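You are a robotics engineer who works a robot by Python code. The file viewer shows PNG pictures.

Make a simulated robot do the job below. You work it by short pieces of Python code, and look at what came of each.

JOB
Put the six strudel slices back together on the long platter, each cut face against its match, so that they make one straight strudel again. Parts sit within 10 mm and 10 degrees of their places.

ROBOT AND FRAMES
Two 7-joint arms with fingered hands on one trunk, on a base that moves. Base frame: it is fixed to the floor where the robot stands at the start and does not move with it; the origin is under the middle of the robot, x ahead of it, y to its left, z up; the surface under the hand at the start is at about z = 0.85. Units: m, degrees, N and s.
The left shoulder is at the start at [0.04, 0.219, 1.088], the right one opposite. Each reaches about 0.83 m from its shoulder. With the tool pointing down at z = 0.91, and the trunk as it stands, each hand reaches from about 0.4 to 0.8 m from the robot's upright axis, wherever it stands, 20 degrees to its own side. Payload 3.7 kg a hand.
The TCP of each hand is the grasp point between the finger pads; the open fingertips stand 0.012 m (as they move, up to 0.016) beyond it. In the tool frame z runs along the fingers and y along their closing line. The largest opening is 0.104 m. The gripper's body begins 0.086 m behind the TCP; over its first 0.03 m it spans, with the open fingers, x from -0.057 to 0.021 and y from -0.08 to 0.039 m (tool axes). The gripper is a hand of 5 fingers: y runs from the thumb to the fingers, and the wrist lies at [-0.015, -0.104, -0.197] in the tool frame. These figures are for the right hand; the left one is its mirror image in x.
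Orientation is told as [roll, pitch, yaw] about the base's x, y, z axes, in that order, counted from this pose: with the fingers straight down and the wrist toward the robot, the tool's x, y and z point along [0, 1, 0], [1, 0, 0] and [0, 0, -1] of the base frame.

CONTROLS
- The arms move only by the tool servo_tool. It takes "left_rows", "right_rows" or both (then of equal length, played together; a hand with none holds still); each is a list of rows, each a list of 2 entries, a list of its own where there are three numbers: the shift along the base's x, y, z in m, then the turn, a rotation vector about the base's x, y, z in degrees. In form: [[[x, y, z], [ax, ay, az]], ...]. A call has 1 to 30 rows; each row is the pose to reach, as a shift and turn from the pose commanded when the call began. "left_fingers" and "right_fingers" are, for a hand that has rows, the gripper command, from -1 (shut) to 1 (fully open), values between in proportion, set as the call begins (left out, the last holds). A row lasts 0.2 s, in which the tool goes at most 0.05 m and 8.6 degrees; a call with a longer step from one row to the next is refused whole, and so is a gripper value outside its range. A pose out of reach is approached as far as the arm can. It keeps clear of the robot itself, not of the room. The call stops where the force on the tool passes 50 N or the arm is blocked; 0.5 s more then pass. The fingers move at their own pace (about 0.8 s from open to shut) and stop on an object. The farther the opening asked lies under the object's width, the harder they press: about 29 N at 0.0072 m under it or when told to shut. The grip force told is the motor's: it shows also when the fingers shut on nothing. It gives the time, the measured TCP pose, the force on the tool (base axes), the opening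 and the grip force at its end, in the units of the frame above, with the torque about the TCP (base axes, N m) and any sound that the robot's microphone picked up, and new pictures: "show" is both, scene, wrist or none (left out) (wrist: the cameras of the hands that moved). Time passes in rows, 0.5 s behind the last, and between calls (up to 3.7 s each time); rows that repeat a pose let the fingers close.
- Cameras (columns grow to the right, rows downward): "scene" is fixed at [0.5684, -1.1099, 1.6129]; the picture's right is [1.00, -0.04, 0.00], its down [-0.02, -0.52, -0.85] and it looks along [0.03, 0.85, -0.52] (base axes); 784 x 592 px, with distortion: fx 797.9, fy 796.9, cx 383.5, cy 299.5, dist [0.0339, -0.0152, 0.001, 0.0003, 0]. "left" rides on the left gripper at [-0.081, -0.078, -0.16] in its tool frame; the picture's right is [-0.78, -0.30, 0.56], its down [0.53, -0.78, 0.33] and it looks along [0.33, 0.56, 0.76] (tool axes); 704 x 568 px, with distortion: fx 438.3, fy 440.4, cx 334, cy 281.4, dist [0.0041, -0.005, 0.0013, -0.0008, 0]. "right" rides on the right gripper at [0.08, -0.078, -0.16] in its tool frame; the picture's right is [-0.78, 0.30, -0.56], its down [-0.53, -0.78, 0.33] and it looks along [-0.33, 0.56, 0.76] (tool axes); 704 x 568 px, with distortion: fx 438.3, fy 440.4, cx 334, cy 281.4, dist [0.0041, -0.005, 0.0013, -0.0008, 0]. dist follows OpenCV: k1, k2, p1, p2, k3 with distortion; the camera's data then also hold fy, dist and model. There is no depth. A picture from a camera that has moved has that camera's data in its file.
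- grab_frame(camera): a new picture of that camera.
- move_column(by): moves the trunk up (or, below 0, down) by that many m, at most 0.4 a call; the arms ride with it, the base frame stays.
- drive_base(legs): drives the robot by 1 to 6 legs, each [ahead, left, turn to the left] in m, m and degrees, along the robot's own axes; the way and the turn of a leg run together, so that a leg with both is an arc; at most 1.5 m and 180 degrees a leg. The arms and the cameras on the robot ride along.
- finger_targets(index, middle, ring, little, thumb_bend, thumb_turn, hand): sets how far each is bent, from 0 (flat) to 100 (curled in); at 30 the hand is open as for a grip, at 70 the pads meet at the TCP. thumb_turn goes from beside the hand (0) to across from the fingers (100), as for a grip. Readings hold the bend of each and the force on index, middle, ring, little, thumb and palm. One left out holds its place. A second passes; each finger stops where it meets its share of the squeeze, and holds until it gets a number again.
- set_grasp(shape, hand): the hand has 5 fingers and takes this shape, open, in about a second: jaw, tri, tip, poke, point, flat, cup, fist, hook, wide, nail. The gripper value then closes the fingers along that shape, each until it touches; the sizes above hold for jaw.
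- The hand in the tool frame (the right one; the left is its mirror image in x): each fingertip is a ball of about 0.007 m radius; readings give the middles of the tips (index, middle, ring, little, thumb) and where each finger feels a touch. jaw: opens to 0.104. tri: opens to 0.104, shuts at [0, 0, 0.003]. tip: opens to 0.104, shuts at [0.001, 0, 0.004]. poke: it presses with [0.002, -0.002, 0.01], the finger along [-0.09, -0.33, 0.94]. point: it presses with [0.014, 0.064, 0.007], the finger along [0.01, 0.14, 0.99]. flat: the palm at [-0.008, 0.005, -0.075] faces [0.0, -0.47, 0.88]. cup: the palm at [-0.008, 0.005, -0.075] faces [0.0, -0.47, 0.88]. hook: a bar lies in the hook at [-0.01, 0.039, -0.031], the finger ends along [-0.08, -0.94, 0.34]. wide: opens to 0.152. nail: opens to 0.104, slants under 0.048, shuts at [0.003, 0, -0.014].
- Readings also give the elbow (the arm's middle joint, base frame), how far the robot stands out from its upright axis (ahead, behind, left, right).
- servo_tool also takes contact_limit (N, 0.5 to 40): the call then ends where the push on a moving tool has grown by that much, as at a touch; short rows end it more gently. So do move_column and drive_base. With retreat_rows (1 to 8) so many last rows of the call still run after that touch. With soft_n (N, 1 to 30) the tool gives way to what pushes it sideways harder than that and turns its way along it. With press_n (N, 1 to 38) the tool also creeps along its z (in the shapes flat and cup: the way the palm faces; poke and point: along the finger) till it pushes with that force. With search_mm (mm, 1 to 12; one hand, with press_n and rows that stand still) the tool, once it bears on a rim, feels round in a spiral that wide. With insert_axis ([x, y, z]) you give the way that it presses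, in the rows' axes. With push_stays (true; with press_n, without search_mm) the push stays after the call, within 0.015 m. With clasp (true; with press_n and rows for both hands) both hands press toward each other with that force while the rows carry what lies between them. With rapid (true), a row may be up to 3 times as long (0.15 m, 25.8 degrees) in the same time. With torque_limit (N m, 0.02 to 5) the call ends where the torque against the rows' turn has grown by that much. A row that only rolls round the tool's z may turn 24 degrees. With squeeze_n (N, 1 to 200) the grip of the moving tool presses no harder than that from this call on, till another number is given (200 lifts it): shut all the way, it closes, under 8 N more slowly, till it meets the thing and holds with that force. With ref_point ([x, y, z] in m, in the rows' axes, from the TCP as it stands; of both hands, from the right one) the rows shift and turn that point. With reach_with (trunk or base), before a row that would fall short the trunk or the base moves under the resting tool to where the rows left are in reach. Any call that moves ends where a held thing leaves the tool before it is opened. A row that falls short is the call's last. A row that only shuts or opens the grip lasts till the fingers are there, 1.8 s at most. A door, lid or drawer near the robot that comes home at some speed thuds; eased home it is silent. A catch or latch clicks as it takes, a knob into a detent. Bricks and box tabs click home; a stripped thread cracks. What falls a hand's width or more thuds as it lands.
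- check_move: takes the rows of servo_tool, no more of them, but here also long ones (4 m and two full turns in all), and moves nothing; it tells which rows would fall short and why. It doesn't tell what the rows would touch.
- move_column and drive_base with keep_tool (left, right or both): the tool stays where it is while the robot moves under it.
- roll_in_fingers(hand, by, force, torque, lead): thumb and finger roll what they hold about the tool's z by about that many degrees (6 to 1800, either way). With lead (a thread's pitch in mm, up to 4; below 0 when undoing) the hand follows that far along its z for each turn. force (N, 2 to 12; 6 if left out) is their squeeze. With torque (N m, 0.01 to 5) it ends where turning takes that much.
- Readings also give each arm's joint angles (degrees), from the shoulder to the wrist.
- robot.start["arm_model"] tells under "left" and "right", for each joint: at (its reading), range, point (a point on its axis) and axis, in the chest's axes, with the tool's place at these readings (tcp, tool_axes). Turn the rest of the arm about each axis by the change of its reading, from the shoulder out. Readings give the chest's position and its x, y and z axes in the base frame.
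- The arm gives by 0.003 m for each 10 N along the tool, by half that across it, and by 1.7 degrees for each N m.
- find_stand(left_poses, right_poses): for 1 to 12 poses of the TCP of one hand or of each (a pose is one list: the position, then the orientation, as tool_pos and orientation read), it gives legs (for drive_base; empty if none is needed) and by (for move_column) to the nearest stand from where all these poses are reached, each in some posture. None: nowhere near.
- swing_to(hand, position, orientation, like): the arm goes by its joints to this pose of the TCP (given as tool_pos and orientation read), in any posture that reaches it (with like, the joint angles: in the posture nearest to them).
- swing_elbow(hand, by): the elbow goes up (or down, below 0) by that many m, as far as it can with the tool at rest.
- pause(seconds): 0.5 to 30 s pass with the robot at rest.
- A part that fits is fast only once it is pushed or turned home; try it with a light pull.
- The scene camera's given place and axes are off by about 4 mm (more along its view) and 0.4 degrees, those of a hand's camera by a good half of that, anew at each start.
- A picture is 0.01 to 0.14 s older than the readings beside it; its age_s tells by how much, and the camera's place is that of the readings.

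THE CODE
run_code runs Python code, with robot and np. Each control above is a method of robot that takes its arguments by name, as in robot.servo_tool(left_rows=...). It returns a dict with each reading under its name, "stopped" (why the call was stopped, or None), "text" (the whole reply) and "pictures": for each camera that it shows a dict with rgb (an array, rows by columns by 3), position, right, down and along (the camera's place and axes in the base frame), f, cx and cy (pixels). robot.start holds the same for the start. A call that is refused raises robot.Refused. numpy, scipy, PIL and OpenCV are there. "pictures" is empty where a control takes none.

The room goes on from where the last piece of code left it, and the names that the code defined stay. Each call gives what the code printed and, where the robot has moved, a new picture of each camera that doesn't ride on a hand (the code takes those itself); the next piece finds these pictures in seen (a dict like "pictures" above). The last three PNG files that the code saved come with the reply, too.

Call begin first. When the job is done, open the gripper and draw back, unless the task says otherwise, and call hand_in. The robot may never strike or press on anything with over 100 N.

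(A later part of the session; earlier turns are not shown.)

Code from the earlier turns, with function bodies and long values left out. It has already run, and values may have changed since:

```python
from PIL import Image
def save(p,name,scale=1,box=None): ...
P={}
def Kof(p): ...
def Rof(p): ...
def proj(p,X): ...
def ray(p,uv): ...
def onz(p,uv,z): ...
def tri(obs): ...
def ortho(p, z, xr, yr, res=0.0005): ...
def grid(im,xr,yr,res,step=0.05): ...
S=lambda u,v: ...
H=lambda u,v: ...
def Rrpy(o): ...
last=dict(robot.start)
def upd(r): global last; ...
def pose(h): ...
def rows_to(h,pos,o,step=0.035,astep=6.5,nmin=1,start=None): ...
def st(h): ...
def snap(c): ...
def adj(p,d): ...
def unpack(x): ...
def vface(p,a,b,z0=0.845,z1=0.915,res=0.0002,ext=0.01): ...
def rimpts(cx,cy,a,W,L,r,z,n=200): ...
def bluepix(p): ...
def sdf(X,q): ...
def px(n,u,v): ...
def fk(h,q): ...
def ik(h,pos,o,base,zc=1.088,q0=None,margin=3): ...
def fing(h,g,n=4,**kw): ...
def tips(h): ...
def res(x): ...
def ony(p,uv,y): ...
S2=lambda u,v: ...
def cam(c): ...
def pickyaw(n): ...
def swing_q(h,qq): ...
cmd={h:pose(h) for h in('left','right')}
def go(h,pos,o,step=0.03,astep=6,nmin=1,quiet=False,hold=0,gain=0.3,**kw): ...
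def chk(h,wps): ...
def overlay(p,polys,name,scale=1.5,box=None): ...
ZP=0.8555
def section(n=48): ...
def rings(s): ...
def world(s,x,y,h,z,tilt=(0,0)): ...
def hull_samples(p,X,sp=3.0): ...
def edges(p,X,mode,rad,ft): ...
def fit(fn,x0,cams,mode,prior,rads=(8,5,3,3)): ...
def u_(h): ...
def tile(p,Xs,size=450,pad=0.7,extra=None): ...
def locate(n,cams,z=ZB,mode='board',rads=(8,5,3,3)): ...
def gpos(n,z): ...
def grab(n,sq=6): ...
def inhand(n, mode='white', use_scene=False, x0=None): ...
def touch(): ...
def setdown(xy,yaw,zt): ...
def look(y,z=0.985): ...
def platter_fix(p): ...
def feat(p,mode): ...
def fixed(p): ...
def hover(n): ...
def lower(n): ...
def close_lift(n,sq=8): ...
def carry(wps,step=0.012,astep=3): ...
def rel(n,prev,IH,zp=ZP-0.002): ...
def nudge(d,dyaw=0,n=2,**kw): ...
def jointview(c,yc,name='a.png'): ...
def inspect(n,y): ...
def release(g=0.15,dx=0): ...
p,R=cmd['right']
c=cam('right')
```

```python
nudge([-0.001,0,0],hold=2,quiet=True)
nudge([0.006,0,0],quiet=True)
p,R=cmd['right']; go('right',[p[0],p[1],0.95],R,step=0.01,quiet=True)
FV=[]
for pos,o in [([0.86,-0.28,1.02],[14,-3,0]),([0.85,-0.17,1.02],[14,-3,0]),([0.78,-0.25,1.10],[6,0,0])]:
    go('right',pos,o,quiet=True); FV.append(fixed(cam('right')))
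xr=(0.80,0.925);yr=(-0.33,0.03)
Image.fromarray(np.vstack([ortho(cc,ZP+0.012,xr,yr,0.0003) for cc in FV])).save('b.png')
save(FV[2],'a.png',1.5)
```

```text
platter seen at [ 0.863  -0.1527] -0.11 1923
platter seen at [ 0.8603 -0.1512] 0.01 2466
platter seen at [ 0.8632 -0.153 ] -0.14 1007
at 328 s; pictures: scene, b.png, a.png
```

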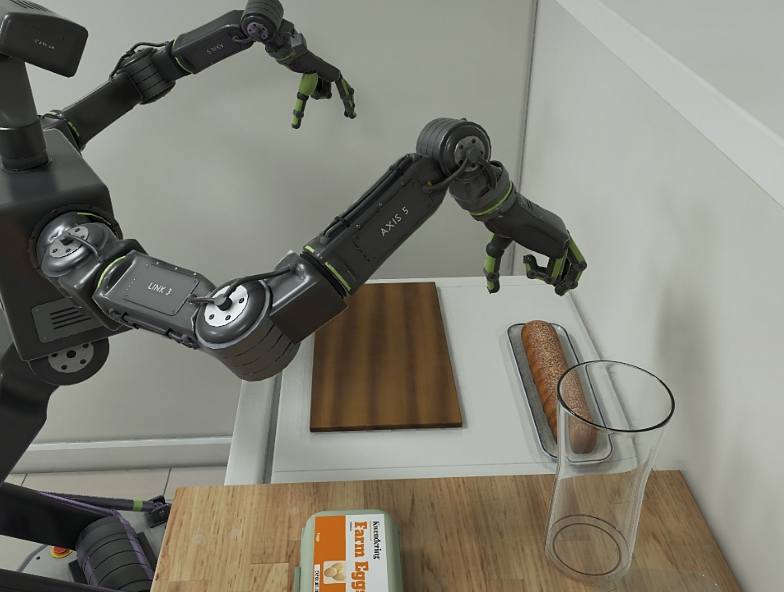

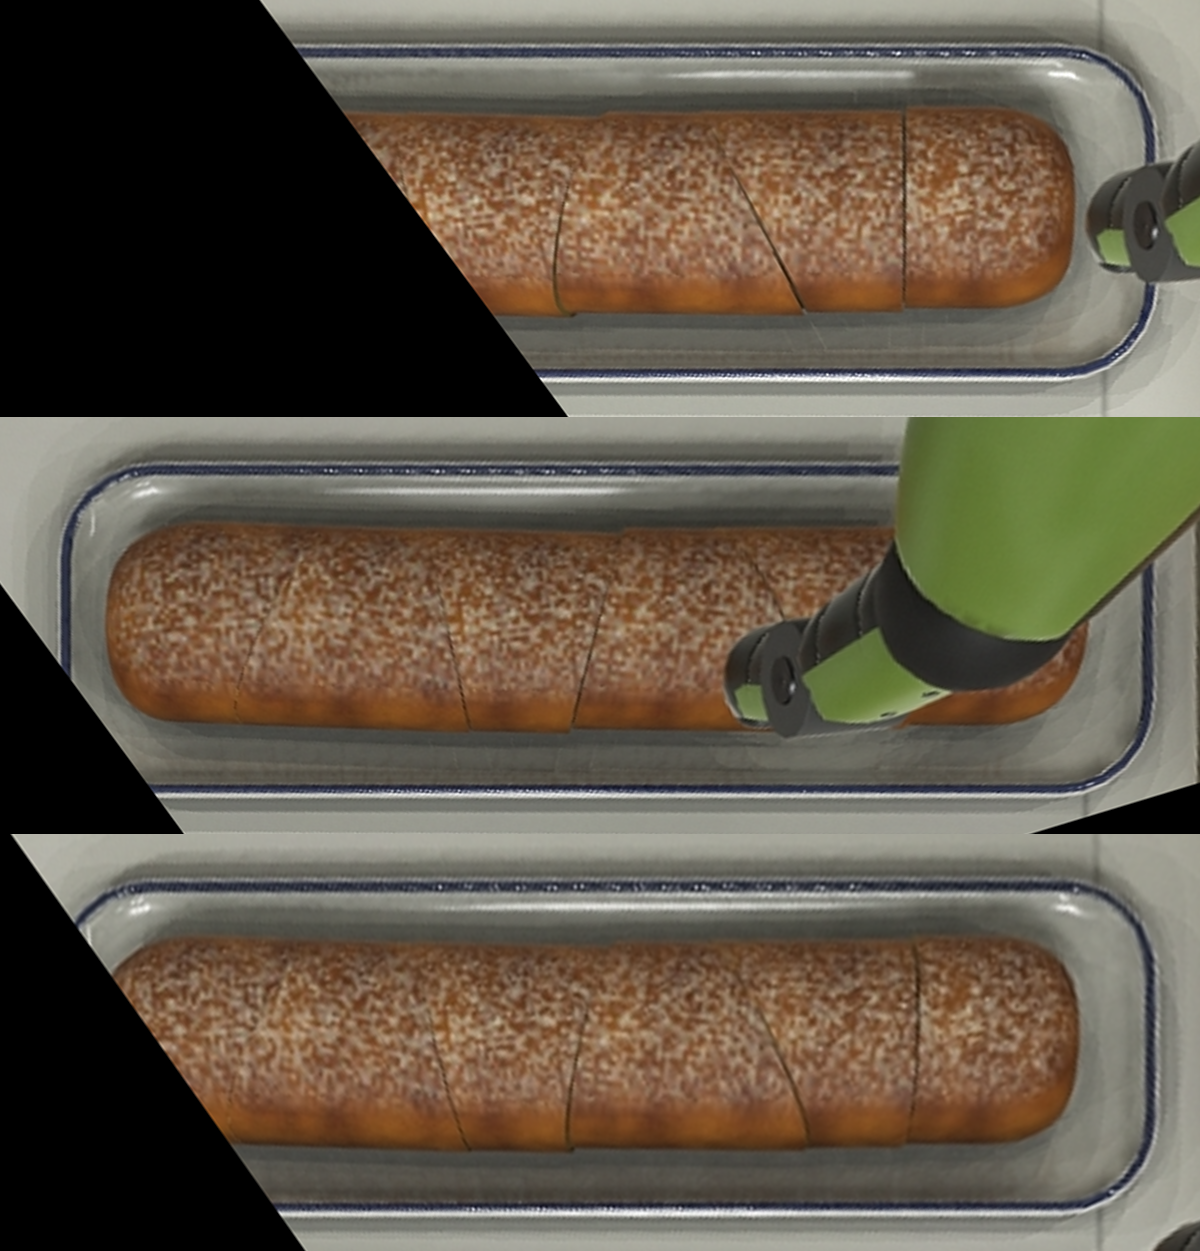

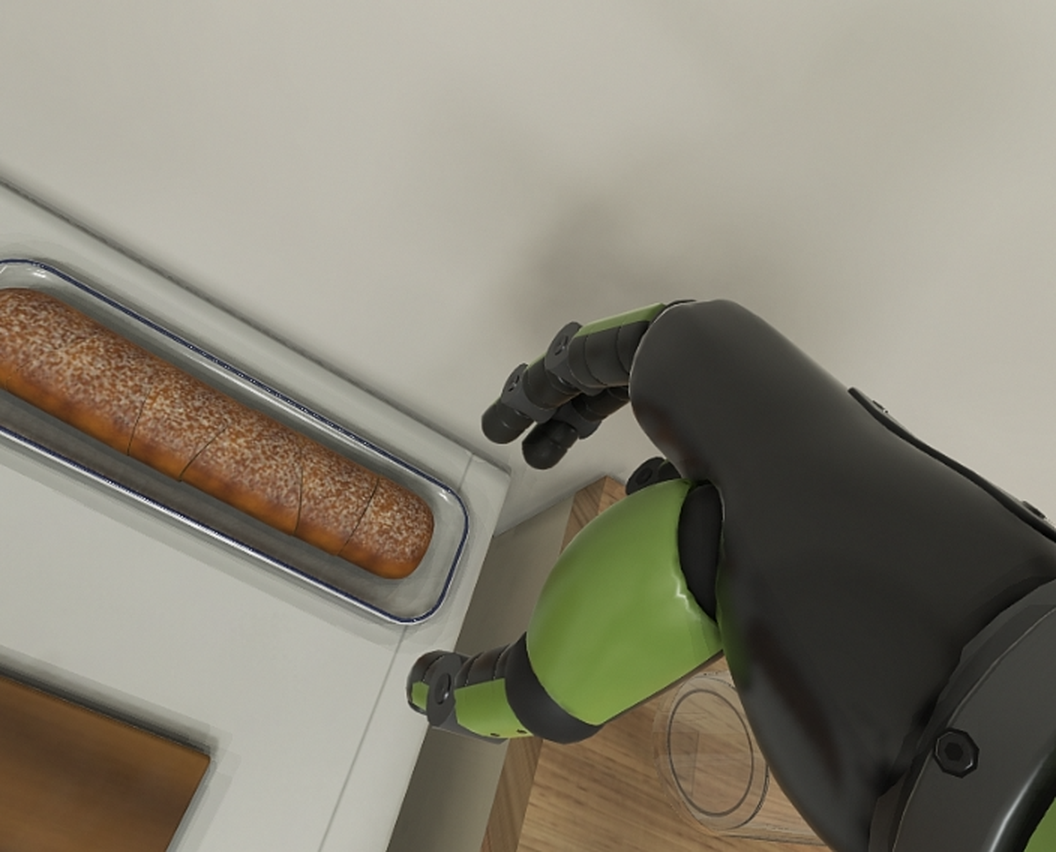

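```python
go('right',[0.62,-0.10,1.10],[0,0,20],right_fingers=1.0,hold=2)
upd(robot.pause(seconds=2))
f=snap('scene')
Image.fromarray(np.hstack([P['scene']['rgb'][250:592,270:720],f['rgb'][250:592,270:720]])).resize((1350,513),Image.LANCZOS).save('a.png')
```

```text
right pos [0.6203, -0.0995, 1.0985] o [0.1, 0.0, 19.7] F [-0.3, -0.2, -0.8] gap 0.0983 gf 0.2 ff [0.1, 0.0, 0.1, 0.0, 0.0, 0.0] 
   q [113.5, 73.3, -77.2, 114.5, 81.9, -95.8, 48.8] elb [0.4547, -0.3945, 1.1512] stopped None t 329.9
at 332 s; pictures: scene, a.png
```

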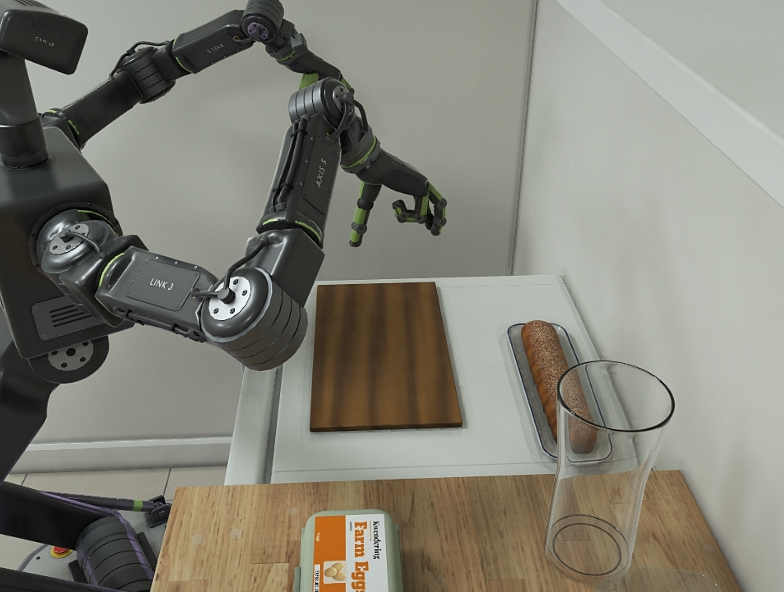

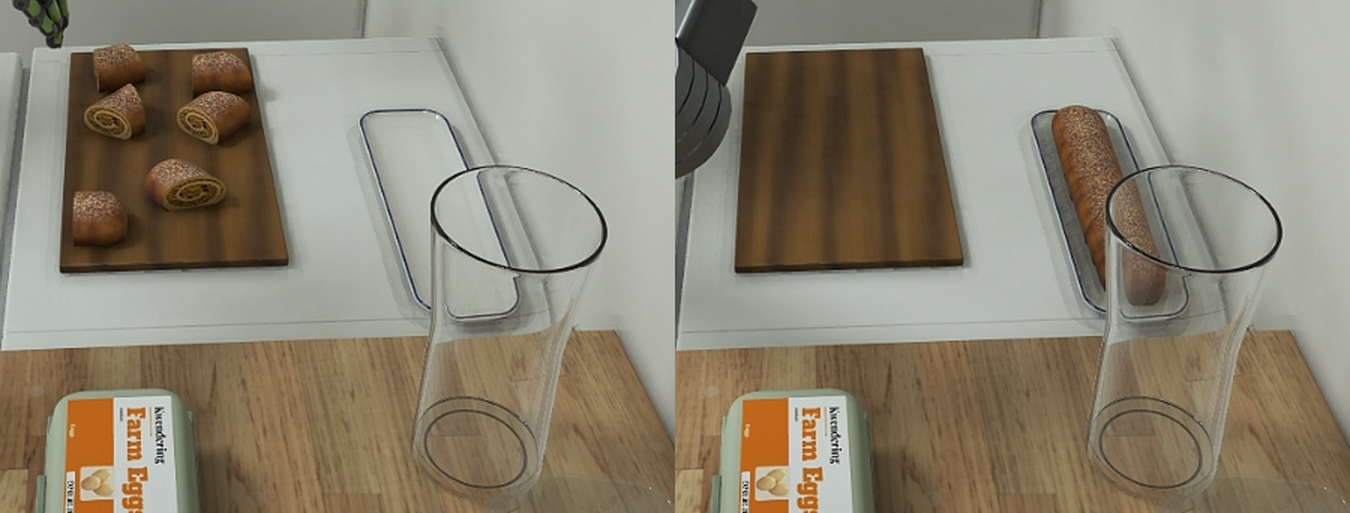

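Request:
hand_in()

```text
Handed in.
```

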